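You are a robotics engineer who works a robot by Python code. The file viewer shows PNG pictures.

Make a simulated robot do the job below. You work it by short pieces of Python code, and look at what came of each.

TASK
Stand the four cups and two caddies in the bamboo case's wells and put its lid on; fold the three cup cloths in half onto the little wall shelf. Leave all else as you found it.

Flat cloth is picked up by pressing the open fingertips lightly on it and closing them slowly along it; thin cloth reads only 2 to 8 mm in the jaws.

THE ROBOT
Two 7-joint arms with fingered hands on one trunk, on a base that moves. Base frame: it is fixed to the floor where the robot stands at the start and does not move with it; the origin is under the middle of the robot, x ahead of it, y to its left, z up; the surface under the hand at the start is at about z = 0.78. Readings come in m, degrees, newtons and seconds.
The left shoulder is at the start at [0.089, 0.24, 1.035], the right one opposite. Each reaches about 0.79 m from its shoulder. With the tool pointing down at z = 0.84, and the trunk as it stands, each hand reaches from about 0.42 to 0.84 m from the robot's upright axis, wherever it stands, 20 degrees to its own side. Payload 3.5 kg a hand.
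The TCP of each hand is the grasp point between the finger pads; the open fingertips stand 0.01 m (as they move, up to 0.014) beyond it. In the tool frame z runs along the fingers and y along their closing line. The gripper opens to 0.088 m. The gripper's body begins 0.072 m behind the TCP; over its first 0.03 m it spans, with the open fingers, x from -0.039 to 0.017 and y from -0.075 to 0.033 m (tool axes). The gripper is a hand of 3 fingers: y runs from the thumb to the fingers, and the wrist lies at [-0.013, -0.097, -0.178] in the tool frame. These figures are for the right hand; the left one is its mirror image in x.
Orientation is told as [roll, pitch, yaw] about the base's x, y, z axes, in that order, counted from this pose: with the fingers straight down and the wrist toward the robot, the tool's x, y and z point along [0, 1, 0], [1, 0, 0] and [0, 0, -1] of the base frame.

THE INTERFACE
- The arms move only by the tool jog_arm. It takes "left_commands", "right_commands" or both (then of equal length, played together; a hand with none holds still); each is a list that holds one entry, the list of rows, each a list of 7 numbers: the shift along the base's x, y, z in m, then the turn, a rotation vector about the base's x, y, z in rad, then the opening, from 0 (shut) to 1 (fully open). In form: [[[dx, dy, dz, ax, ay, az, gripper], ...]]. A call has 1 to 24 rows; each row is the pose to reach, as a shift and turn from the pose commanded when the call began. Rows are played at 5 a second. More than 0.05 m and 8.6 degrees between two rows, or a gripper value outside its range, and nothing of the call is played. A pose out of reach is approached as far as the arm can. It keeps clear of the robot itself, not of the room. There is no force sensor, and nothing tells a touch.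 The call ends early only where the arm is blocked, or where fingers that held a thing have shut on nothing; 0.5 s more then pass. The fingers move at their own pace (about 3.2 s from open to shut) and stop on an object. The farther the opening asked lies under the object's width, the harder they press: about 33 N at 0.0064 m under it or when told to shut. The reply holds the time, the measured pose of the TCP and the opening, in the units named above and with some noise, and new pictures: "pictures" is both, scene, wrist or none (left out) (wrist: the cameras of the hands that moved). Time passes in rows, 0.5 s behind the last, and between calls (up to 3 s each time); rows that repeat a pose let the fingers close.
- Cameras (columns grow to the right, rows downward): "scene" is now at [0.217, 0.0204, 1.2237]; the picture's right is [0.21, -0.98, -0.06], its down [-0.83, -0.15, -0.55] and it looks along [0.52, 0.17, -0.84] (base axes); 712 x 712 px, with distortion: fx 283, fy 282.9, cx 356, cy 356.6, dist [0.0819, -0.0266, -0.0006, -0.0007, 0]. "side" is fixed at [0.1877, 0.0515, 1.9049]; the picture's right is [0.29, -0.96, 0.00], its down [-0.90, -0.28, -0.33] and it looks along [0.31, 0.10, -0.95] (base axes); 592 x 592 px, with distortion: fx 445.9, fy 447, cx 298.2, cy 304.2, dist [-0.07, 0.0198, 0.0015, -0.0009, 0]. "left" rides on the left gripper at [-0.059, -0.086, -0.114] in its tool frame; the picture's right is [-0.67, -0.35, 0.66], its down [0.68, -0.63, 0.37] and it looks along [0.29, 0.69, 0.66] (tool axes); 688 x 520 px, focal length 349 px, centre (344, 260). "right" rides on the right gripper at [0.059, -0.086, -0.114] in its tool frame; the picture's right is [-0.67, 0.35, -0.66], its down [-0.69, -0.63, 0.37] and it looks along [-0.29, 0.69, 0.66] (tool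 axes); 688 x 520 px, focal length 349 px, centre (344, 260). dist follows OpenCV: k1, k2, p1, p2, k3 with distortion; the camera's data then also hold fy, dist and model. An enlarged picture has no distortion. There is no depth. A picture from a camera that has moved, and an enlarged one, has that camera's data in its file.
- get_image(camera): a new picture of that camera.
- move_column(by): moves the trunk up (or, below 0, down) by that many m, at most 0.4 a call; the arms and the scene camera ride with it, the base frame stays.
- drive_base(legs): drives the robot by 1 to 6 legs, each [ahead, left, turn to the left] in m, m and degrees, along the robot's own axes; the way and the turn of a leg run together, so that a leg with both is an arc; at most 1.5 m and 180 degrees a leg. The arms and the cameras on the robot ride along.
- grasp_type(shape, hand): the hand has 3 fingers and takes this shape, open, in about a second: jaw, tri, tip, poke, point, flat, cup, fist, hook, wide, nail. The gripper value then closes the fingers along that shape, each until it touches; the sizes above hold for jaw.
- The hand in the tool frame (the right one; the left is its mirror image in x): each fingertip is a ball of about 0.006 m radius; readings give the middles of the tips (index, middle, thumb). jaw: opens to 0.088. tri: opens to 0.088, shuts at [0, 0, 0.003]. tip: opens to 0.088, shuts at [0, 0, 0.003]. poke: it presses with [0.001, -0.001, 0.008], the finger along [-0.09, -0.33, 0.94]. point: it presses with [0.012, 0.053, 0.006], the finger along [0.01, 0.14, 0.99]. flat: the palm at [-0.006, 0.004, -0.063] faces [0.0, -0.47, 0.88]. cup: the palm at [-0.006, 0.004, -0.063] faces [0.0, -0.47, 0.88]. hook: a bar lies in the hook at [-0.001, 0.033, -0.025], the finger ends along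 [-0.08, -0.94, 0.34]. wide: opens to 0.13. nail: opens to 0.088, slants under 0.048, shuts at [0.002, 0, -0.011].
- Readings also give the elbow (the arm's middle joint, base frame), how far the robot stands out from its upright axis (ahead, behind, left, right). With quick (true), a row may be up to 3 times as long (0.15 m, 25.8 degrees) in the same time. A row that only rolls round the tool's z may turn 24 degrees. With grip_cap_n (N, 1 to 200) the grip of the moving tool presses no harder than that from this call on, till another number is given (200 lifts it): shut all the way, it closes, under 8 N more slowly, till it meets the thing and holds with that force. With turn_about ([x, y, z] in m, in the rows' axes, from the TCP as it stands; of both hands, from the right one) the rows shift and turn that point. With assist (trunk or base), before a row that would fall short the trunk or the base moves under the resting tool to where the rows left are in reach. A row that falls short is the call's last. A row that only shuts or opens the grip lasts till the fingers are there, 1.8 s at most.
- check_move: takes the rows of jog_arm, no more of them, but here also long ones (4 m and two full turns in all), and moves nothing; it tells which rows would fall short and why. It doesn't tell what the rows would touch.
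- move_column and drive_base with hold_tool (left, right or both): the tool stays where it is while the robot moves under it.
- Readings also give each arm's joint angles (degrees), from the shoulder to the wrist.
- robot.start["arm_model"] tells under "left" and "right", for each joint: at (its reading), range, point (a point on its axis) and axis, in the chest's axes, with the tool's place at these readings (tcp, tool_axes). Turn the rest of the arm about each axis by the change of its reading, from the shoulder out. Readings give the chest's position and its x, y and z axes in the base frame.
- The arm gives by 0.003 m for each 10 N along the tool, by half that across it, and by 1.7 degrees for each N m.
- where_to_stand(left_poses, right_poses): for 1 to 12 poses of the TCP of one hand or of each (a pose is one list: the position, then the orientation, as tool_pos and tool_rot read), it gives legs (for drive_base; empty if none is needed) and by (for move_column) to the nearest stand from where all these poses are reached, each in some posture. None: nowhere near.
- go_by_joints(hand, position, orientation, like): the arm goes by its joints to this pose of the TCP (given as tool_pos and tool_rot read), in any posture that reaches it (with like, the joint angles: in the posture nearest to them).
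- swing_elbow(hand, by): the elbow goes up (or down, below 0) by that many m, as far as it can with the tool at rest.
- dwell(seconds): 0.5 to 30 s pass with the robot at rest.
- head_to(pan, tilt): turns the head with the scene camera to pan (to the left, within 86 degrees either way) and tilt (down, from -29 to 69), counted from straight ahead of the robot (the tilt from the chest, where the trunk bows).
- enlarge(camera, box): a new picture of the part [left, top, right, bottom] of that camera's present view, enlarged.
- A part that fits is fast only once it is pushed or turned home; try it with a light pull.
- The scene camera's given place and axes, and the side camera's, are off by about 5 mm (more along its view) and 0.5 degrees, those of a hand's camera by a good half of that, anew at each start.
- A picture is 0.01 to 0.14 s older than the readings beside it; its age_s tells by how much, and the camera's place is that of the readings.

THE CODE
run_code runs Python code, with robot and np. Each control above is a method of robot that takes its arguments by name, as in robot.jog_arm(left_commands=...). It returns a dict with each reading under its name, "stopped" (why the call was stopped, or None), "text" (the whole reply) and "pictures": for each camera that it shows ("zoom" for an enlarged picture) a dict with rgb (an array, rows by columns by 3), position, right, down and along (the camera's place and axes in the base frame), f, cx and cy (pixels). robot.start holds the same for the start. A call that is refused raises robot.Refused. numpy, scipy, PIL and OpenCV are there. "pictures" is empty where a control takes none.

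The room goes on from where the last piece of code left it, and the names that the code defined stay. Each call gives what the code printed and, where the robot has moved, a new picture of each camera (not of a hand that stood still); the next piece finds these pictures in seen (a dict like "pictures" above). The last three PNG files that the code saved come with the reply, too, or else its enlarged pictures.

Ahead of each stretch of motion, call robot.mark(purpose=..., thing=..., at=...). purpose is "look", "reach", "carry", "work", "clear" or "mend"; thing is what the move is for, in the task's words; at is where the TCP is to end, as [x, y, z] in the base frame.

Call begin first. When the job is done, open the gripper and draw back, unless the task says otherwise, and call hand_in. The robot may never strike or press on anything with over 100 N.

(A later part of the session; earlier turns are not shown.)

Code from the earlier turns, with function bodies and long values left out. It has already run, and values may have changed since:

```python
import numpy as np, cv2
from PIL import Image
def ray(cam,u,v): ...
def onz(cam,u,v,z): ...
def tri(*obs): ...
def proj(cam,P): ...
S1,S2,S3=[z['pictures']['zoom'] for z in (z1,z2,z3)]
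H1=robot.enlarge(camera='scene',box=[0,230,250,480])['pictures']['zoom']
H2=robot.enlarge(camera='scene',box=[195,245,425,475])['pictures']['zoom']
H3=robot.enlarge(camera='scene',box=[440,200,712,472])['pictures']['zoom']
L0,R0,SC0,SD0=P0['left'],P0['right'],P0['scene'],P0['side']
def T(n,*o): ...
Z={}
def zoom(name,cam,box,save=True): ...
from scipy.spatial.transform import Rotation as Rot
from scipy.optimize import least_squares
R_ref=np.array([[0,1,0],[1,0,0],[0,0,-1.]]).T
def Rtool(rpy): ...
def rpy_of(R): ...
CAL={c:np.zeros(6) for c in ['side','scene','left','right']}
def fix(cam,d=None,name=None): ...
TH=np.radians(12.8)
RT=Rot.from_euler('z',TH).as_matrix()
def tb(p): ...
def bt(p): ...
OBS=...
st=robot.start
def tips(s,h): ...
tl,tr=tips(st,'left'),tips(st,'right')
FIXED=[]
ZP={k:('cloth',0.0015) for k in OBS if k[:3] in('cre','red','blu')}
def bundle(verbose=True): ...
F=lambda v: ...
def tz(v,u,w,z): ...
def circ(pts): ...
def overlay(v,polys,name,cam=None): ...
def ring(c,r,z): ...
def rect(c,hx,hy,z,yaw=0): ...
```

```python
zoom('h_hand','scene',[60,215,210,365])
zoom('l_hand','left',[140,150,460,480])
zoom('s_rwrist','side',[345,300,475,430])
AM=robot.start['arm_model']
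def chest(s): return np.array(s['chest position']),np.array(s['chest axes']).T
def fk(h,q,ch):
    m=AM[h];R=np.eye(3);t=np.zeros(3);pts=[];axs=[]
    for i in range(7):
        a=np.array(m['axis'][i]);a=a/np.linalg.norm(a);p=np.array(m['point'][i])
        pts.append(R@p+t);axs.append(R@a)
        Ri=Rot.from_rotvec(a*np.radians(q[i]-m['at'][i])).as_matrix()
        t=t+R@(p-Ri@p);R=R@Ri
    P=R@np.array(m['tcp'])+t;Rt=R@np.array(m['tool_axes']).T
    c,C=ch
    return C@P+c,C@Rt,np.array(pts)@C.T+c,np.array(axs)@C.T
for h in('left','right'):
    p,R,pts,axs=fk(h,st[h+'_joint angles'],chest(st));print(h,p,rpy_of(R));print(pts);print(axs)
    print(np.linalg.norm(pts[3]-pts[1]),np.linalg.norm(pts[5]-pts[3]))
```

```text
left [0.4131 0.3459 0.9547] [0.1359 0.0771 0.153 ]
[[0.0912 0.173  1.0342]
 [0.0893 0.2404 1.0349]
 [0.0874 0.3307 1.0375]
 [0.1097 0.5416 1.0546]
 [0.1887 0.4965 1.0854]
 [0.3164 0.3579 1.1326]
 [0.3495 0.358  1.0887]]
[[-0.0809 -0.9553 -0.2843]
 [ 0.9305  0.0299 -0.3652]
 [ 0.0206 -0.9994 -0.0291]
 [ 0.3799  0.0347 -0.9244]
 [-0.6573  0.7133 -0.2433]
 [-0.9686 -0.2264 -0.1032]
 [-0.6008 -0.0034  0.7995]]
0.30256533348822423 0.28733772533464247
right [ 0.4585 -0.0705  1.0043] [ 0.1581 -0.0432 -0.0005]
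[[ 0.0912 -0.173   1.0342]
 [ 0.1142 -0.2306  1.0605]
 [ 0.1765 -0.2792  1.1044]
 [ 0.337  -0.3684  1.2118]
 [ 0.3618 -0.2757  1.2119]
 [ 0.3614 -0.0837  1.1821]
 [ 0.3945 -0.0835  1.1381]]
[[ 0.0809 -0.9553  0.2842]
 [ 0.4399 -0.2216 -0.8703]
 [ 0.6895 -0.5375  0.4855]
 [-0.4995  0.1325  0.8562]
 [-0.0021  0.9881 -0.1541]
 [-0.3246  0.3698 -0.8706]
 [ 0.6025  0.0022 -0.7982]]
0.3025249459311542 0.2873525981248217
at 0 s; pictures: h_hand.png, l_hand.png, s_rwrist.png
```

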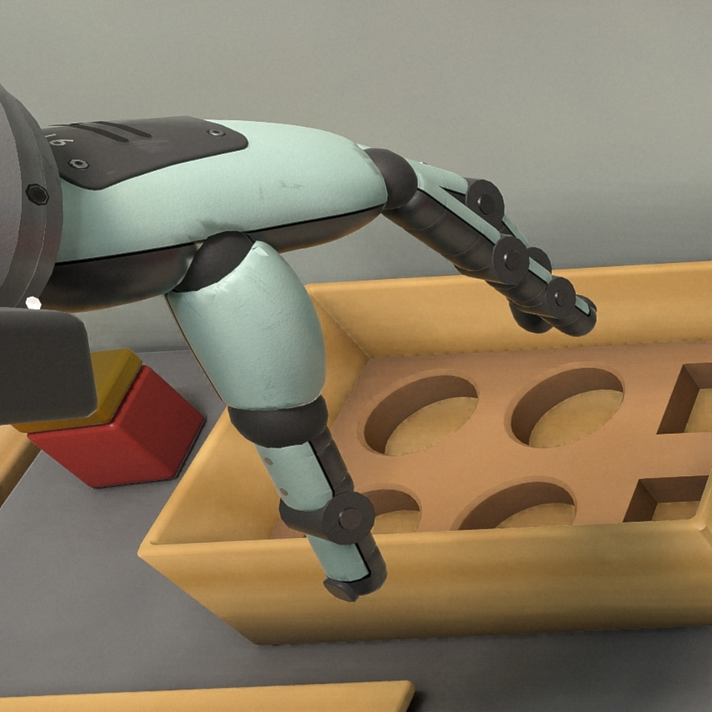

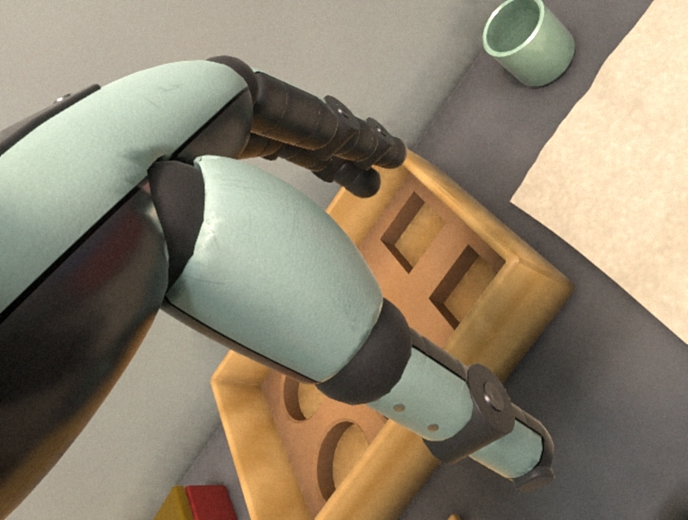

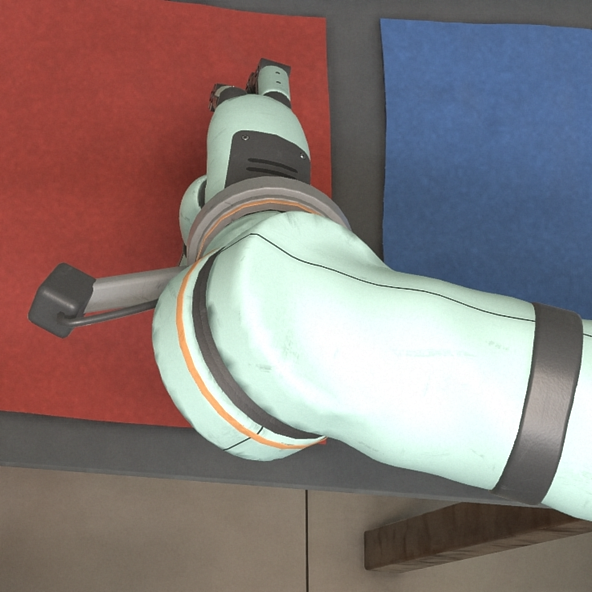

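```python
Rl=Rtool(st['left_tool_rot']);pl=np.array(st['left_tool_pos'])
def intool(p): return (p-pl)@Rl
for n,a,b in [('idx tip',(576,314),(389,152)),('idx DIP disc',(562,296),(381,128)),('idx PIP disc',(512,260),(343,110)),('idx MCP',(385,180),(228,92)),('mid tip',(530,312),(363,180)),('th tip',(357,572),(522,455)),('th IP disc',(351,518),(494,398)),('th MCP',(278,415),(360,352)),('th CMC',(215,270),(195,225))]:
    p,r=tri((F('h_hand'),*a),(F('l_hand'),*b));print(n,intool(p),r)
def ik(h,P,R,ch,q0,w=0.002,elbow_z=None):
    rg=np.array(AM[h]['range'],float);q0=np.clip(np.array(q0,float),rg[:,0]+2.1,rg[:,1]-2.1)
    def f(q):
        p,Rr,pts,_=fk(h,q,ch)
        r=np.r_[(p-P)*100,Rot.from_matrix(Rr@R.T).as_rotvec()*30,(q-q0)*w]
        if elbow_z is not None: r=np.r_[r,(pts[3][2]-elbow_z)*3]
        return r
    s=least_squares(f,q0,bounds=(rg[:,0]+2,rg[:,1]-2));p,Rr,pts,_=fk(h,s.x,ch)
    return s.x,np.linalg.norm(p-P),np.degrees(Rot.from_matrix(Rr@R.T).magnitude()),pts
def RT_(yaw,pitch=0,roll=0):
    # table yaw; pitch>0: fingers point forward (wrist back and down)
    return RT@Rot.from_euler('z',yaw,degrees=True).as_matrix()@Rot.from_euler('y',-pitch,degrees=True).as_matrix()@Rot.from_euler('x',roll,degrees=True).as_matrix()@R_ref
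def chest_at(X,Y,head,dz=0):
    Rb=Rot.from_euler('z',12.8+head,degrees=True).as_matrix();c,C=chest(st)
    return Rb@(c+[0.0009,-0.0017,dz])+bt([X,Y,0]),Rb@C
def test(h,ch,poses,q=None):
    q=st[h+'_joint angles'] if q is None else q
    for n,p,yaw,pitch in poses:
        q,e,a,pts=ik(h,bt(p),RT_(yaw,pitch),ch,q)
        print(f'{n:8s} err {e*1000:5.1f} {a:4.1f} q',q.round(0),'elb',tb(pts[3]).round(2),'wr',tb(pts[5]).round(3))
    return q
test('left',chest(st),[('cupA',[.406,.288,.812],-45,0),('w3',[.581,.4245,.818],-45,0),('cad1',[.653,.571,.814],6,0),('w5',[.649,.2885,.82],0,0),('cupB',[.662,.138,.812],-45,0),('w1',[.649,.425,.818],-45,0),('cupC',[.658,.024,.812],-45,0),('cupD',[.657,-.108,.812],-45,0),('cupD',[.657,-.108,.812],-45,15),('cad2',[.67,-.302,.812],-49,15),('lid',[.435,.493,.80],0,0),('case',[.615,.357,.85],0,0)])
```

```text
idx tip [-0.0039  0.0531  0.0034] [0.0006, 0.0006]
idx DIP disc [-0.0121  0.0465 -0.0109] [0.0004, 0.0004]
idx PIP disc [-0.0134  0.039  -0.0307] [0.0003, 0.0003]
idx MCP [-0.0067  0.0278 -0.0646] [0.0005, 0.0005]
mid tip [0.0084 0.0497 0.0009] [0.0004, 0.0004]
th tip [-0.0002 -0.0497  0.0003] [0.0009, 0.0009]
th IP disc [-0.0093 -0.0444 -0.0176] [0.0007, 0.0007]
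th MCP [-0.0028 -0.0346 -0.0437] [0.0006, 0.0006]
th CMC [-0.007  -0.0219 -0.0776] [0.0011, 0.0011]
cupA     err   0.0  0.0 q [-16.  51.  39. 139. 107. -93.  14.] elb [0.1  0.47 0.88] wr [0.346 0.365 0.99 ]
w3       err   0.0  0.0 q [  16.   62.   30.   84.  115. -104.  -11.] elb [0.25 0.46 0.9 ] wr [0.521 0.502 0.996]
cad1     err   0.0  0.0 q [ 29.  68.  23.  57.  83. -81.   9.] elb [0.3  0.46 0.94] wr [0.555 0.573 0.992]
w5       err   0.0  0.0 q [  33.   58.    4.  103.   74. -100.   60.] elb [0.31 0.42 0.89] wr [0.552 0.301 0.998]
cupB     err   0.0  0.0 q [ 48.  44.  -5.  93.  86. -99.  20.] elb [0.37 0.34 0.87] wr [0.602 0.215 0.99 ]
w1       err   0.0  0.0 q [  37.   59.   24.   65.  107. -109.  -16.] elb [0.33 0.42 0.91] wr [0.589 0.502 0.996]
cupC     err   0.0  0.0 q [  56.   25.   -6.   91.   72. -107.   28.] elb [0.39 0.24 0.85] wr [0.598 0.101 0.99 ]
cupD     err   0.0  0.0 q [ 68.  13. -15.  76.  59. -99.  32.] elb [0.41 0.15 0.87] wr [ 0.597 -0.031  0.99 ]
cupD     err   0.0  0.0 q [ 58.  15. -15.  87.  50. -82.  25.] elb [0.38 0.18 0.83] wr [ 0.567 -0.     0.959]
cad2     err   0.0  0.0 q [ 91.  -5. -22.  28.  41. -49.  14.] elb [0.39 0.02 0.96] wr [ 0.588 -0.188  0.959]
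lid      err   0.0  0.0 q [  77.   27.  110.  118.   38. -159.  -33.] elb [0.44 0.24 0.92] wr [0.338 0.506 0.978]
case     err   0.0  0.0 q [  79.    5.   80.  108.   18. -130.  -14.] elb [0.42 0.13 0.9 ] wr [0.518 0.37  1.028]
at 0 s; pictures: none, as the robot has not moved
```

```python
from scipy.interpolate import PchipInterpolator, CubicHermiteSpline
CMD={h:dict(p=np.array(st[h+'_tool_pos']),R=Rtool(st[h+'_tool_rot']),g=1.0) for h in('left','right')}
LAST=dict(st);LOG=[]
def W(p,R=None,w=None,v=0.036,n=None): return dict(p=None if p is None else bt(p),R=R,g=None if w is None else w/0.088,v=v,n=n)
def seglist(h,wps):
    c=CMD[h];P=[c['p']];Rs=[c['R']];G=[c['g']];N=[]
    for w in wps:
        p=P[-1] if w['p'] is None else w['p'];R=Rs[-1] if w['R'] is None else w['R'];g=G[-1] if w['g'] is None else w['g']
        n=w['n'] or max(1,int(np.ceil(max(np.linalg.norm(p-P[-1])/w['v'],np.degrees(Rot.from_matrix(R@Rs[-1].T).magnitude())/6.0)-1e-6)))
        P.append(p);Rs.append(R);G.append(g);N.append(n)
    X=np.array([np.r_[p-c['p'],Rot.from_matrix(R@c['R'].T).as_rotvec(),g] for p,R,g in zip(P,Rs,G)])
    return X,N
def sample(X,N):
    t=np.r_[0,np.cumsum(N)].astype(float);tt=np.arange(1,t[-1]+1)
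    Y=np.c_[tb(X[:,:3]),X[:,3:]]
    d=PchipInterpolator(t,Y).derivative()(t);d[0]=0.6*(Y[1]-Y[0])/N[0];d[-1]=0.3*(Y[-1]-Y[-2])/N[-1]
    r=CubicHermiteSpline(t,Y,d)(tt);r[:,:3]=bt(r[:,:3]);r[:,6]=np.clip(np.interp(tt,t,X[:,6]),0,1)
    return r
def steps(r):
    r0=np.vstack([np.zeros(7),r]);dp=np.linalg.norm(np.diff(r0[:,:3],axis=0),axis=1)
    Q=Rot.from_rotvec(r0[:,3:6]);da=np.degrees((Q[1:]*Q[:-1].inv()).magnitude());return dp,da
def plan(**hw):
    S={h:seglist(h,w) for h,w in hw.items()};N=np.max([s[1] for s in S.values()],axis=0)
    for _ in range(40):
        rows={h:sample(S[h][0],N) for h in S};bad=None
        for h in rows:
            dp,da=steps(rows[h]);b=np.where((dp>0.049)|(da>8.4))[0]
            if len(b): bad=np.searchsorted(np.cumsum(N),b[0],side='right');break
        if bad is None: break
        N[bad]+=1
    return rows
def show(r,hs=('left','right')):
    print('t',r['time_s'],'stopped',r['stopped'])
    for h in hs:
        R=RT.T@Rtool(r[h+'_tool_rot'])
        print(h,'tab',tb(r[h+'_tool_pos']),'err mm',(tb(np.array(r[h+'_tool_pos'])-CMD[h]['p'])*1000).round(1),'rpy',rpy_of(R).round(1),'open',r[h+'_opening'],'elbow',tb(r[h+'_elbow']).round(3),'q',r[h+'_joint angles'])
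def check(**hw):
    rows=plan(**hw);print('rows',len(next(iter(rows.values()))))
    r=robot.check_move(**{h+'_commands':[v[np.unique(np.linspace(0,len(v)-1,min(24,len(v))).round().astype(int))].tolist()] for h,v in rows.items()});print(r['text'])
def play(rows,pictures=None,**kw):
    global LAST
    n=len(next(iter(rows.values())));k=int(np.ceil(n/24));cuts=np.linspace(0,n,k+1).round().astype(int)
    base={h:dict(CMD[h]) for h in rows}
    for a,b in zip(cuts[:-1],cuts[1:]):
        args={}
        for h,v in rows.items():
            P=base[h]['p']+v[a:b,:3];Q=Rot.from_rotvec(v[a:b,3:6])*Rot.from_matrix(base[h]['R'])
            args[h+'_commands']=[np.c_[P-CMD[h]['p'],(Q*Rot.from_matrix(CMD[h]['R']).inv()).as_rotvec(),v[a:b,6]].tolist()]
        if pictures and b==n: args['pictures']=pictures
        r=robot.jog_arm(**args,**kw);LAST=r;LOG.append({k:v for k,v in r.items() if k!='pictures'})
        for h,v in rows.items():
            CMD[h]=dict(p=base[h]['p']+v[b-1,:3],R=Rot.from_rotvec(v[b-1,3:6]).as_matrix()@base[h]['R'],g=v[b-1,6])
        off=max(np.linalg.norm(np.array(r[h+'_tool_pos'])-CMD[h]['p']) for h in rows)
        if r['stopped'] or off>0.01:
            print(r['text']);show(r,list(rows));raise RuntimeError('stopped or off')
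    show(r,list(rows));return r
def go(pictures=None,kw={},**hw): return play(plan(**hw),pictures,**kw)
def sync(r,hs=('left','right')):
    for h in hs: CMD[h]['p']=np.array(r[h+'_tool_pos']);CMD[h]['R']=Rtool(r[h+'_tool_rot'])
def mark(purpose,thing,p): robot.mark(purpose=purpose,thing=thing,at=[round(float(x),4) for x in bt(p)])
CUP={'A':[.4068,.2878],'B':[.6621,.1376],'C':[.6584,.0232],'D':[.6573,-.1078]}
check(left=[W([.4068,.2878,.865],RT_(-45),.066),W([.4068,.2878,.812])])
check(left=[W([.4068,.2878,.865],RT_(-45),.066),W([.581,.4245,.88]),W([.581,.4245,.818])])
```

```text
rows 8
every row is in reach
left fingertips at the last pose, as now bent (base frame): [[0.37, 0.34, 0.812], [0.379, 0.351, 0.811], [0.289, 0.397, 0.813]]
rows 15
every row is in reach
left fingertips at the last pose, as now bent (base frame): [[0.51, 0.512, 0.818], [0.518, 0.523, 0.817], [0.429, 0.569, 0.819]]
at 0 s; pictures: scene, side
```

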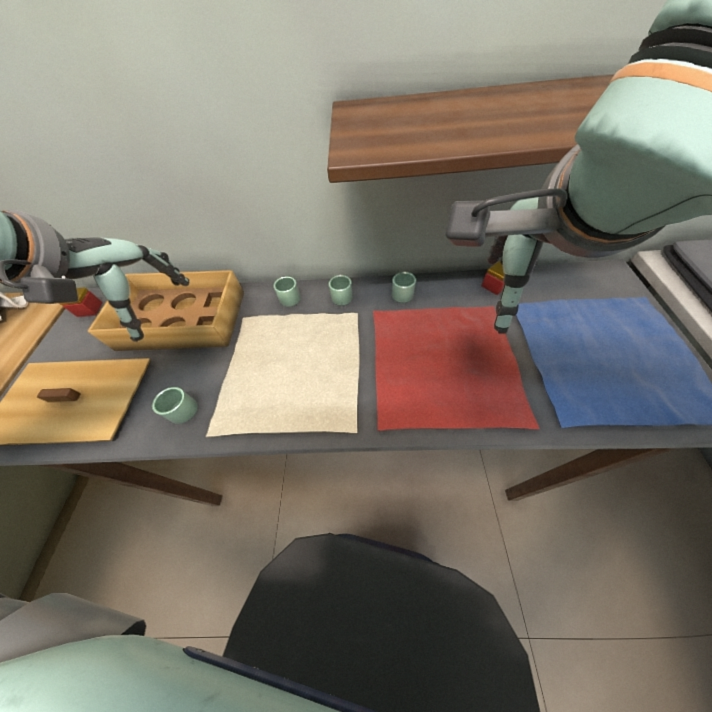

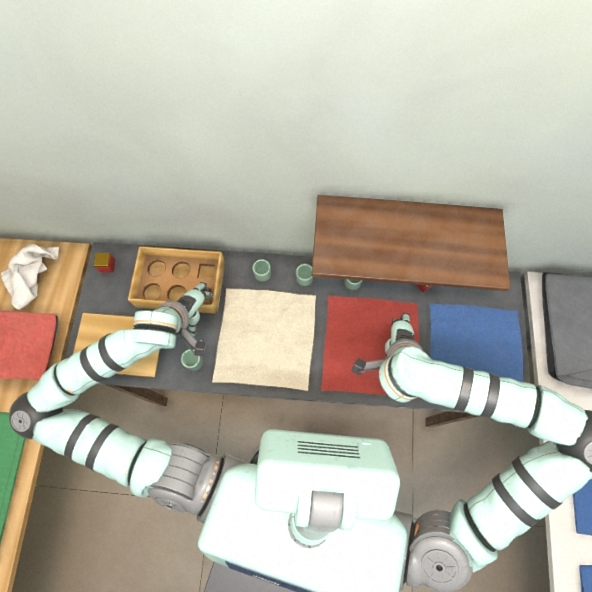

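```python
mark('reach','cup',[.4068,.2878,.812])
r=go(left=[W([.4068,.2878,.85],RT_(-45),.066)],pictures='both')
def keep(r,tag):
    for c,v in r['pictures'].items():
        if c!='zoom': v['cam']=c;Z[tag+'_'+c]=v
keep(r,'a1')
z=zoom('a1z','left',[220,150,520,450])
overlay('a1z',[ring(CUP['A'],.023,.8227),ring(CUP['A'],.023,.779)],'a1z.png')
print(r['left_fingertips'],r['chest position'])
```

```text
t 1.7 stopped None
left tab [0.4064 0.2879 0.8506] err mm [-0.4  0.1  0.6] rpy [  0.3  -0.1 -45. ] open 0.064 elbow [0.117 0.483 0.899] q [-14.8, 54.8, 46.0, 140.2, 115.3, -98.3, 20.2]
[[-0.0051, 0.0365, 0.0037], [0.0083, 0.0374, 0.0032], [-0.001, -0.0307, 0.0043]] [0.0552, 0.0011, 1.0447]
at 2 s; pictures: scene, left, side, a1z.png
```

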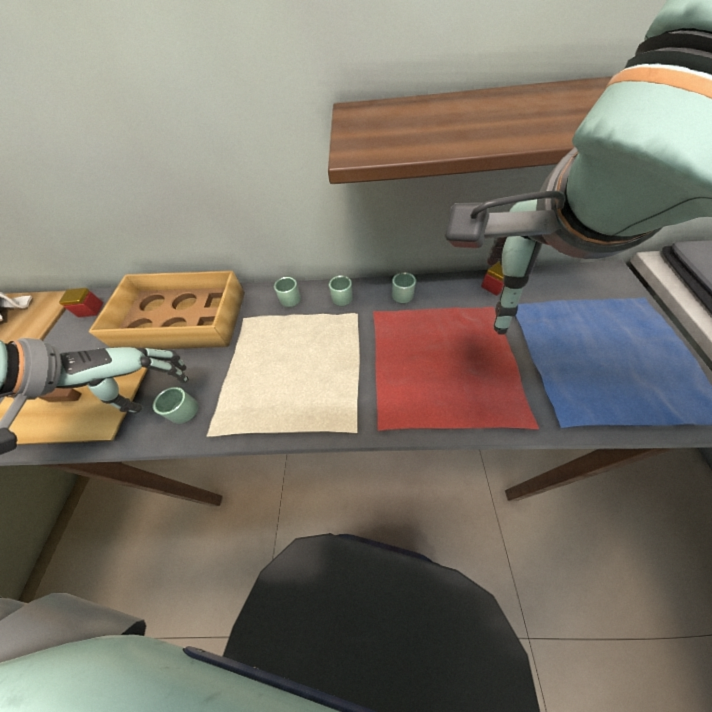

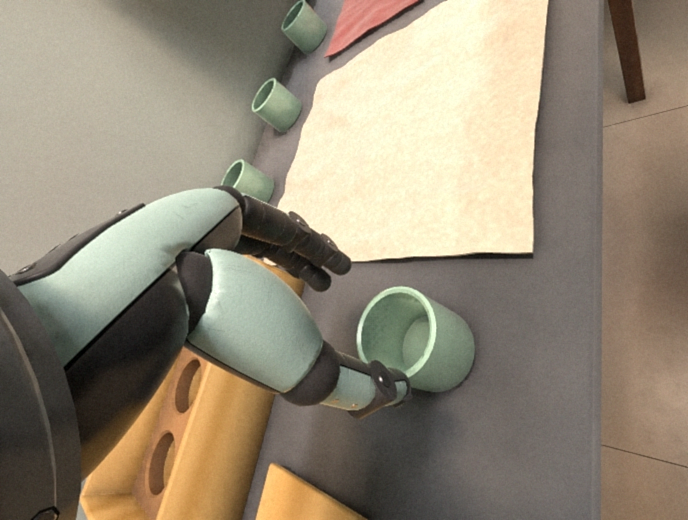

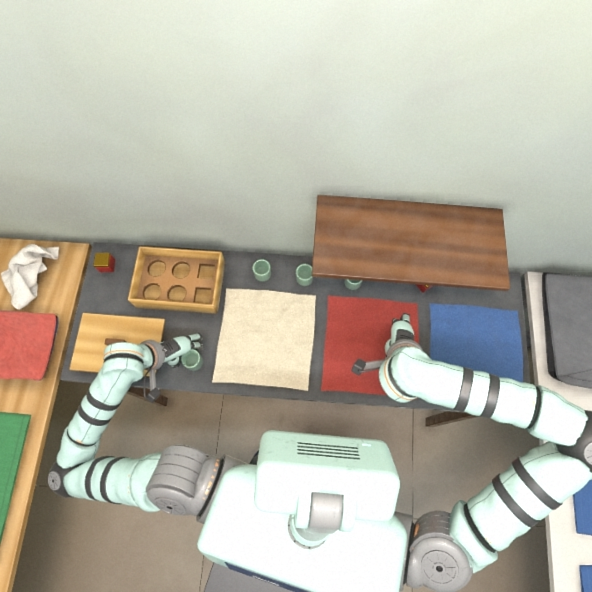

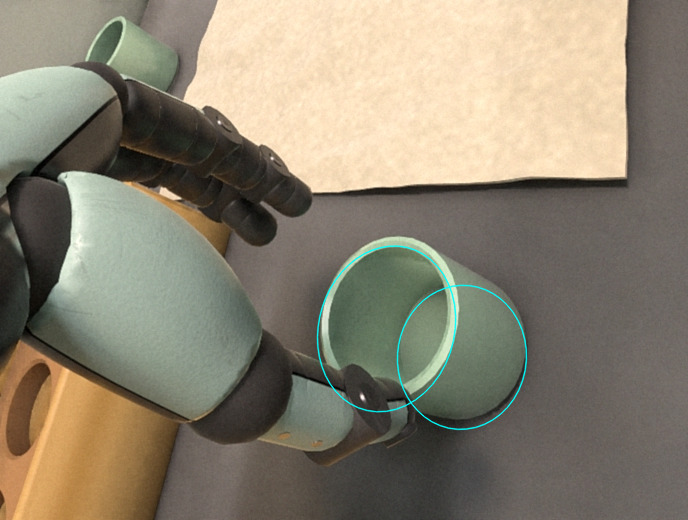

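```python
zoom('a1z2','left',[215,0,435,170])
zoom('s_case2','side',[124,228,232,336])
zoom('s_lid2','side',[65,290,215,400])
```

```text
at 2 s; pictures: a1z2.png, s_case2.png, s_lid2.png
```

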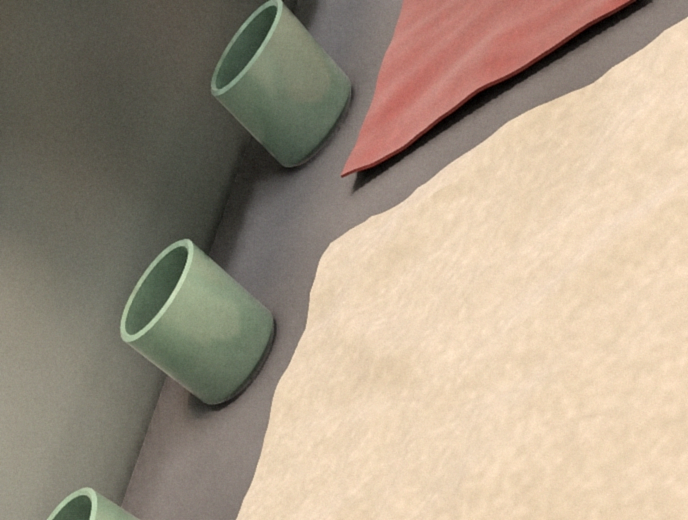

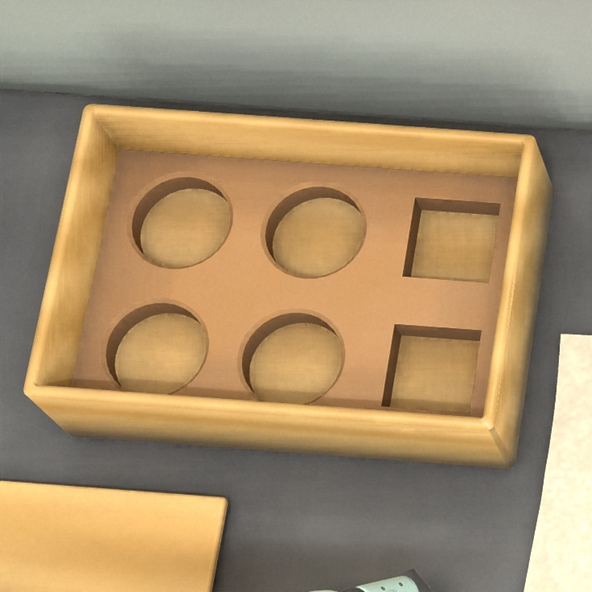

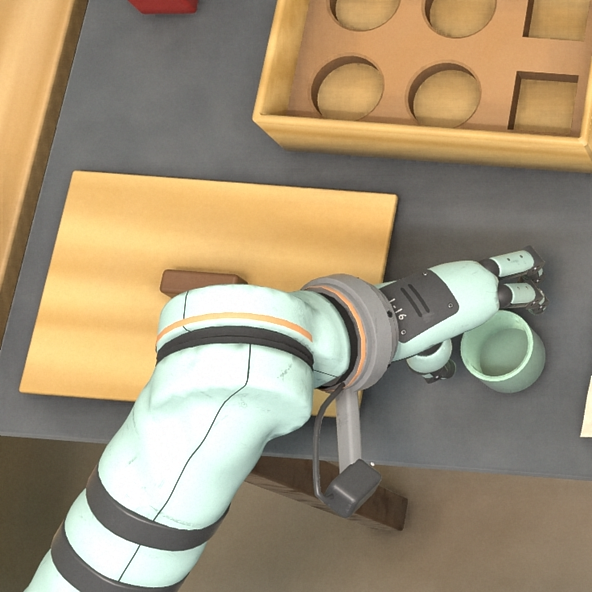

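```python
OBS['creamFL']+=[('a1z',627,179),('s_lid2',581,436)]
OBS['cupA']+=[('a1z',391,320)]
OBS['cupC']+=[('a1z2',156,290)]
OBS['redBL']+=[('a1z2',341,175)]
OBS['creamBR']+=[('a1z2',329,243)]
OBS['lidBR']+=[('a1_left',271,464),('s_case2',227,498),('s_lid2',397,195)]
OBS['lidBL']+=[('s_lid2',74,171)]
OBS['w6BL']+=[('s_case2',394,324)]
OBS['lidFL']=[('s_lid2',20,391)];ZP['lidFL']=('lid',0.001)
print(tips(r,'left'),proj(F('a1z'),tips(r,'left')),proj(F('s_lid2'),tips(r,'left')))
PT=bundle()
WELL={}
for n,ps in dict(w1=[(132,228),(185,177),(232,212),(175,268),(150,188),(220,247)],w2=[(265,236),(320,186),(366,225),(312,278),(284,197),(352,260)],w3=[(106,358),(160,303),(208,345),(125,314),(190,386)],w4=[(242,365),(298,311),(344,353),(262,322),(325,396),(252,393)]).items():
    WELL[n]=circ([tz('s_case2',*p,0.798) for p in ps]);print(n,WELL[n])
```

```text
[[0.3607 0.347  0.8469]
 [0.3686 0.3579 0.8475]
 [0.306  0.3863 0.8462]] [[290.899  198.2901]
 [258.9158 226.4483]
 [385.7146 408.5159]] [[538.9875 305.7579]
 [527.3535 288.876 ]
 [448.1798 369.3611]]
  res lidBR l_case [-3.2986 -0.2555]
  res caseFRin h_case [-2.1539 -3.3102]
  res caseBLin l_case [-1.9368 -3.3866]
  res caseFLin h_case [3.2932 0.7618]
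side [-0.0303  0.1694  1.8842] [-0.036   0.0522 -0.5166]
scene [ 3.4857  2.2843 -7.3339] [-0.1519 -0.2326 -0.2884]
left [ 0.1965  2.6091 -2.2223] [ 0.0182  0.1586 -0.0427]
right [-0.5866 -0.2159 -2.2796] [-0.023  -0.031   0.0072]
{'cloth': np.float64(0.7846), 'ctop': np.float64(0.8367), 'cup': np.float64(0.8227), 'ins': np.float64(0.8001), 'lid': np.float64(0.791), 'shelf': np.float64(1.0793), 'tab': np.float64(0.778)}
creamBL [0.54   0.3607 0.7834] [0.6065 0.2321 0.7834]
creamBR [0.5938 0.1255 0.7836] [ 0.6068 -0.0092  0.7836]
creamFR [0.347  0.0719 0.7846] [ 0.3543 -0.0068  0.7846]
creamFL [0.2949 0.307  0.7855] [0.3556 0.2341 0.7855]
redBL [0.6033 0.0937 0.7864] [ 0.609  -0.0423  0.7864]
redFL [0.3567 0.0403 0.7848] [ 0.3568 -0.0397  0.7848]
redBR [ 0.6549 -0.1409  0.7844] [ 0.6074 -0.2825  0.7844]
blueBL [ 0.6641 -0.1719  0.7846] [ 0.6095 -0.3148  0.7846]
blueBR [ 0.717  -0.406   0.7848] [ 0.6092 -0.5547  0.7848]
w5BL [0.5816 0.4519 0.8001] [0.6673 0.3119 0.8001]
w5FL [0.5399 0.4418 0.8001] [0.6244 0.3112 0.8001]
w5BR [0.5915 0.4092 0.8001] [0.6674 0.268  0.8001]
w5BLb [0.5824 0.4523 0.7834] [0.6681 0.312  0.7834]
w6BL [0.5153 0.4362 0.8001] [0.5991 0.3112 0.8001]
w6BR [0.5253 0.394  0.8001] [0.5995 0.2678 0.8001]
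cupB [0.612  0.2816 0.8226] [0.6592 0.139  0.8226]
cupC [0.6334 0.1694 0.8228] [0.6552 0.0249 0.8228]
cupD [0.6624 0.0414 0.8227] [ 0.6551 -0.1064  0.8227]
cupA [0.3284 0.3708 0.8227] [0.4024 0.2888 0.8227]
cad1FRb [0.4937 0.6767 0.7789] [0.6314 0.5505 0.7789]
cad1FLb [0.4816 0.7141 0.7778] [0.6278 0.5896 0.7778]
cad1BRb [0.5299 0.6899 0.7779] [0.6696 0.5553 0.7779]
lidBR [0.409  0.4829 0.791 ] [0.5058 0.3803 0.791 ]
lidBL [0.3583 0.6997 0.7914] [0.5044 0.6029 0.7914]
lidFR [0.2619 0.4477 0.7907] [0.3546 0.3785 0.7907]
caseFRin [0.474  0.3663 0.8358] [0.5434 0.2522 0.8358]
caseBLin [0.563  0.6056 0.836 ] [0.6832 0.4658 0.836 ]
caseBRin [0.612  0.3988 0.8371] [0.6852 0.2533 0.8371]
caseFLin [0.4237 0.5712 0.8391] [0.5397 0.4632 0.8391]
caseFRb [0.4695 0.3604 0.7779] [0.5377 0.2475 0.7779]
caseFLb [0.4195 0.5758 0.7775] [0.5367 0.4686 0.7775]
shelfBL [0.7079 0.1682 1.0794] [0.7276 0.0071 1.0794]
shelfFL [0.5292 0.126  1.0792] [0.544  0.0057 1.0792]
lidFL [0.2112 0.665  0.791 ] [0.3533 0.6016 0.791 ]
w1 (array([0.6452, 0.4265]), np.float64(0.02496286637947446))
w2 (array([0.6455, 0.359 ]), np.float64(0.025123209238340778))
w3 (array([0.5761, 0.4258]), np.float64(0.025409654040422742))
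w4 (array([0.5772, 0.3585]), np.float64(0.02540893214908825))
at 2 s; pictures: none, as the robot has not moved
```

```python
ta=tips(r,'left')
tl=pl+np.array([[-0.0047,0.049,0.002],[0.0085,0.050,0.0027],[0,-0.0505,0.0013]])@Rl.T
FIXED[:]=[('a1z',293,198,ta[0],2.5),('a1z',255,224,ta[1],2.5),('l_case',322,22,tl[0],3),('l_case',291,53,tl[1],2.5),('l_case',490,388,tl[2],4),
 ('h_hand',576,314,tl[0],4),('h_hand',530,312,tl[1],4),('h_hand',357,572,tl[2],5),('r_cad',385,215,tr[0],6),('r_cad',472,310,tr[1],6),('s_lid2',447,368,ta[2],2),('s_lid2',539,306,ta[0],2)]
PT=bundle()
def wells():
  for n,ps in dict(w1=[(132,228),(185,177),(232,212),(175,268),(150,188),(220,247)],w2=[(265,236),(320,186),(366,225),(312,278),(284,197),(352,260)],w3=[(106,358),(160,303),(208,345),(125,314),(190,386)],w4=[(242,365),(298,311),(344,353),(262,322),(325,396),(252,393)]).items():
    WELL[n]=circ([tz('s_case2',*p,0.798) for p in ps]);print(n,WELL[n])
wells()
```

```text
res caseFRin h_case [-2.1618 -3.7861]
  res caseFRin l_case [ 3.0755 -0.0699]
  res caseBLin l_case [-2.0934 -3.3679]
  res caseFLin h_case [3.2874 0.6939]
  fixed a1z [-2.7436 -2.2489]
  fixed a1z [ 3.2112 -0.2013]
  fixed l_case [1.5263 0.3187]
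  fixed l_case [ 3.2032 -0.408 ]
  fixed l_case [ -8.7504 -13.5678]
  fixed h_hand [-5.6267  1.9477]
  fixed h_hand [ 5.277  -1.3021]
  fixed h_hand [-2.5249  0.1809]
  fixed r_cad [-1.5312  3.2676]
  fixed r_cad [-1.2893 -3.6859]
  fixed s_lid2 [ 0.6047 -1.2741]
  fixed s_lid2 [-0.2685 -2.7609]
side [ 0.4811 -0.3407  5.571 ] [-0.0017  0.066  -0.5562]
scene [ 4.0299  1.9705 -4.6232] [-0.0805 -0.2261 -0.3199]
left [-0.1208  0.9252  0.2962] [-0.0712  0.2585 -0.0981]
right [-1.614  -0.8042  0.173 ] [0.0125 0.0428 0.0175]
{'cloth': np.float64(0.7839), 'ctop': np.float64(0.8359), 'cup': np.float64(0.8219), 'ins': np.float64(0.7994), 'lid': np.float64(0.79), 'shelf': np.float64(1.0779), 'tab': np.float64(0.777)}
creamBL [0.5417 0.3601 0.7826] [0.608  0.2311 0.7826]
creamBR [0.5952 0.1251 0.7827] [ 0.6081 -0.0098  0.7827]
creamFR [0.349  0.0717 0.7838] [ 0.3562 -0.0074  0.7838]
creamFL [0.2967 0.3057 0.7853] [0.357  0.2324 0.7853]
redBL [0.6048 0.0936 0.7855] [ 0.6105 -0.0428  0.7855]
redFL [0.3588 0.0402 0.7839] [ 0.3588 -0.0403  0.7839]
redBR [ 0.6564 -0.1404  0.7835] [ 0.609  -0.2824  0.7835]
blueBL [ 0.6656 -0.1714  0.7837] [ 0.6111 -0.3146  0.7837]
blueBR [ 0.7188 -0.4052  0.784 ] [ 0.6111 -0.5544  0.784 ]
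w5BL [0.583  0.451  0.7994] [0.6684 0.3106 0.7994]
w5FL [0.5415 0.4409 0.7994] [0.6257 0.31   0.7994]
w5BR [0.5929 0.4084 0.7994] [0.6687 0.2669 0.7994]
w5BLb [0.5839 0.4514 0.7826] [0.6694 0.3108 0.7826]
w6BL [0.5169 0.4352 0.7994] [0.6004 0.3099 0.7994]
w6BR [0.5269 0.3932 0.7995] [0.601  0.2667 0.7995]
cupB [0.6136 0.2813 0.8218] [0.6607 0.1383 0.8218]
cupC [0.6348 0.1691 0.8219] [0.6565 0.0243 0.8219]
cupD [0.6637 0.0414 0.8219] [ 0.6564 -0.1067  0.8219]
cupA [0.3302 0.3692 0.8219] [0.4038 0.2869 0.8219]
cad1FRb [0.4953 0.6752 0.778 ] [0.6326 0.5487 0.778 ]
cad1FLb [0.4831 0.7126 0.7769] [0.629  0.5878 0.7769]
cad1BRb [0.5313 0.6885 0.7769] [0.6706 0.5536 0.7769]
lidBR [0.4108 0.4817 0.79  ] [0.5073 0.3787 0.79  ]
lidBL [0.3601 0.6981 0.7904] [0.5058 0.601  0.7904]
lidFR [0.2641 0.4465 0.7896] [0.3564 0.3769 0.7896]
caseFRin [0.4757 0.3655 0.8351] [0.5449 0.251  0.8351]
caseBLin [0.5644 0.6043 0.8352] [0.6842 0.4643 0.8352]
caseBRin [0.6134 0.398  0.8362] [0.6863 0.2522 0.8362]
caseFLin [0.4254 0.57   0.8381] [0.5411 0.4616 0.8381]
caseFRb [0.4714 0.3597 0.777 ] [0.5393 0.2464 0.777 ]
caseFLb [0.4213 0.5746 0.7766] [0.5381 0.467  0.7766]
shelfBL [0.7092 0.168  1.078 ] [0.7288 0.0067 1.078 ]
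shelfFL [0.5308 0.1259 1.0778] [0.5455 0.0052 1.0778]
lidFL [0.2134 0.6633 0.79  ] [0.355  0.5996 0.79  ]
w1 (array([0.6461, 0.4247]), np.float64(0.024891582195406273))
w2 (array([0.6465, 0.3575]), np.float64(0.025052411832401776))
w3 (array([0.5772, 0.424 ]), np.float64(0.02533457108977732))
w4 (array([0.5783, 0.3569]), np.float64(0.02533545277541464))
at 2 s; pictures: none, as the robot has not moved
```

```python
CUP={k:tb(PT['cup'+k])[:2] for k in 'ABCD'}
p=CUP['A']-[.001,.0005]
r=go(left=[W([*p,.816],v=.012),W(None,w=.036,n=1),W(None,n=3)],kw=dict(grip_cap_n=10),pictures='wrist')
print(r['left_fingertips']);keep(r,'a2')
z=zoom('a2z','left',[220,150,520,450])
overlay('a2z',[ring(CUP['A'],.023,.8219),ring(CUP['A'],.023,.778)],'a2z.png')
zoom('a2h','scene',[90,340,220,450]);
```

```text
t 4.9 stopped None
left tab [0.4014 0.2861 0.8181] err mm [-1.5 -0.3  2.1] rpy [  0.2   0.  -45. ] open 0.0392 elbow [0.1   0.469 0.877] q [-15.4, 49.2, 41.2, 140.6, 109.0, -97.1, 16.0]
[[-0.0044, 0.0253, 0.0031], [0.0083, 0.0261, 0.0026], [-0.0002, -0.0262, 0.0023]]
at 5 s; pictures: scene, left, side, a2z.png, a2h.png
```

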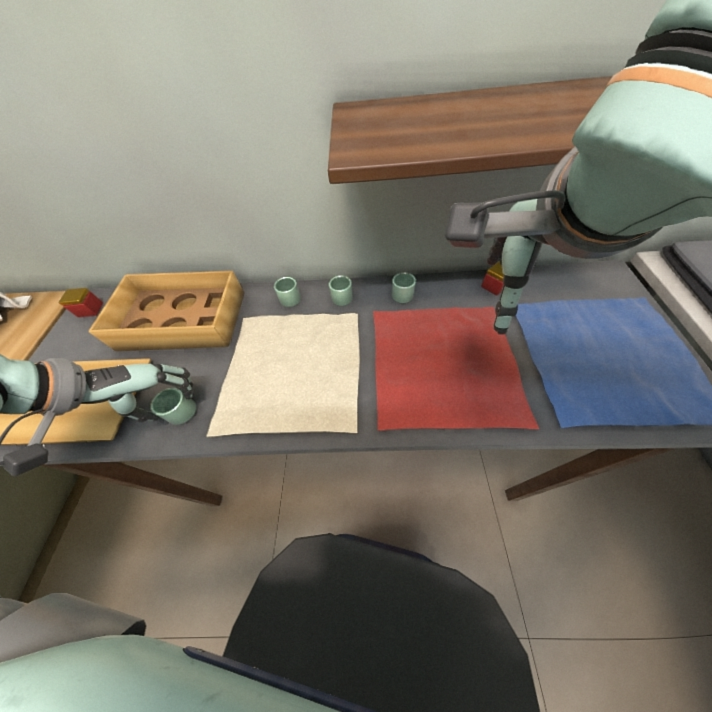

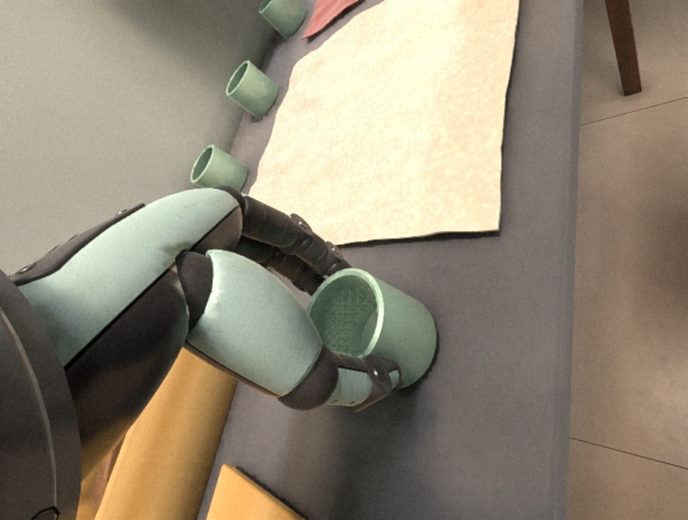

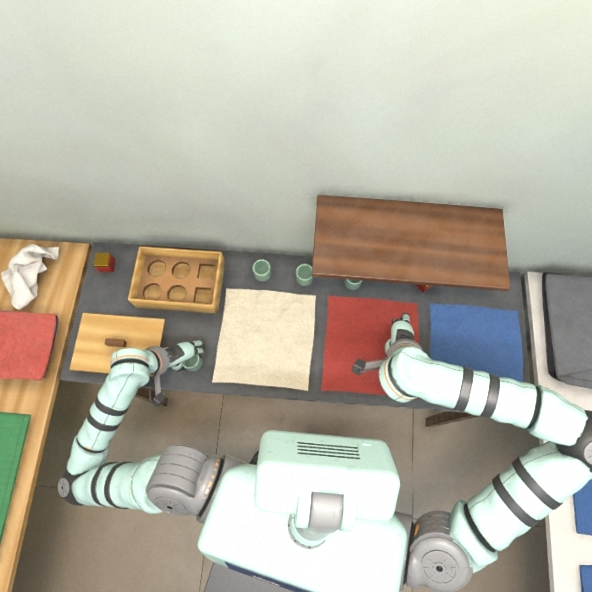

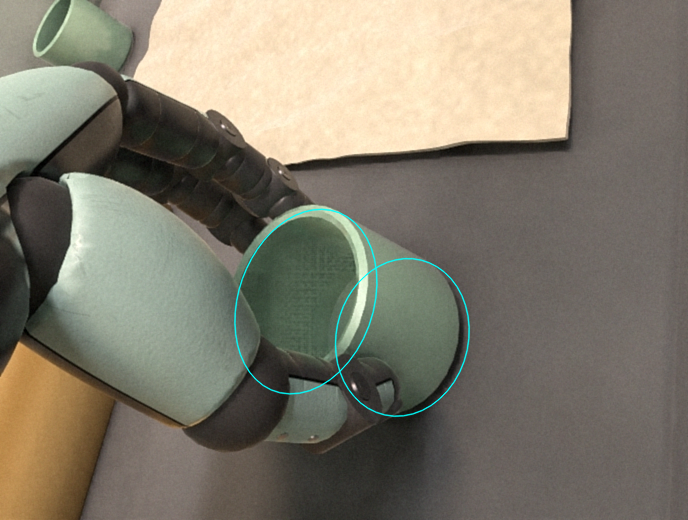

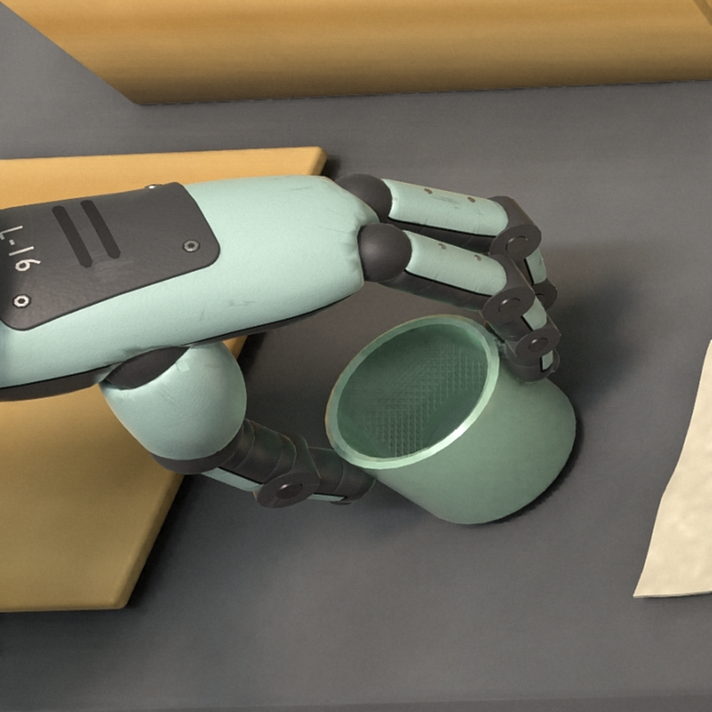

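```python
Rl2=Rtool(r['left_tool_rot']);pl2=np.array(r['left_tool_pos'])
for n,a,b in [('th IP',(360,388),(290,487)),('idx DIP',(284,174),(540,343)),('idx PIP',(227,126),(510,302)),('cup rim',(305,297),(414,392))]:
    p,e=tri((F('a2z'),*a),(F('a2h'),*b));print(n,(p-pl2)@Rl2,e,tb(p))
def fitcup(obs,c0,r=.0228):
    # obs: list of (view,u,v) on the outer rim; returns rim centre (table axes)
    def f(x):
        res=[]
        for v,u,w in obs:
            q=tz(v,u,w,x[2]);res.append((np.linalg.norm(q[:2]-x[:2])-r)*1000)
        return res
    s=least_squares(f,c0);return s.x,np.round(s.fun,1)
c,e=fitcup([('a2z',315,204),('a2z',355,222),('a2z',371,275),('a2z',355,335),('a2z',262,228),('a2z',240,265),('a2h',326,422),('a2h',372,470),('a2h',445,313),('a2h',500,358),('a2h',460,434),('a2h',365,346)],[.404,.287,.822]);print(c,e,(bt(c)-pl2)@Rl2)
OBS['creamFL']+=[('a2z',568,139)];OBS['lidBR']+=[('a2_left',226,464)]
```

```text
th IP [-0.0075 -0.0342 -0.0153] [0.0001, 0.0001] [0.3719 0.3049 0.8334]
idx DIP [-0.0121  0.0312 -0.0088] [0.0, 0.0] [0.4148 0.2555 0.8268]
idx PIP [-0.0141  0.0345 -0.0307] [0.0003, 0.0003] [0.4157 0.2516 0.8487]
cup rim [ 0.001  -0.0011 -0.006 ] [0.0012, 0.0012] [0.4013 0.2876 0.8241]
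[0.4019 0.2871 0.8267] [-0.1  0.4  0.3 -0.3  0.3 -0.8  0.   0.4  0.5  0.4 -0.5  0.4] [ 0.0011 -0.0003 -0.0086]
at 5 s; pictures: none, as the robot has not moved
```

```python
print('insert corners',tz('s_case2',120,149,.7994),tz('s_case2',519,177,.7994),tz('s_case2',75,380,.7994))
off=tb(Rl2@np.array([.0011,-.0003,0]))[:2]
t=WELL['w3'][0]-off
mark('carry','cup',[*t,.82])
r=go(left=[W([.410,.292,.865],v=.02),W([.49,.355,.895]),W([*t,.885])],pictures='both');keep(r,'a3')
zoom('a3z','left',[250,120,600,480]);zoom('a3h','scene',[70,230,250,370]);
print(r['left_fingertips'])
```

```text
insert corners [0.6822 0.4625 0.7994] [0.6838 0.2602 0.7994] [0.5582 0.4602 0.7994]
t 7.4 stopped None
left tab [0.575  0.423  0.8868] err mm [-1.6  0.   1.8] rpy [ -0.    0.2 -44.9] open 0.0386 elbow [0.245 0.49  0.963] q [11.1, 74.6, 31.0, 87.0, 125.9, -101.6, -5.7]
[[-0.0044, 0.0253, 0.0031], [0.0083, 0.0261, 0.0026], [-0.0002, -0.0262, 0.0023]]
at 7 s; pictures: scene, left, side, a3z.png, a3h.png
```

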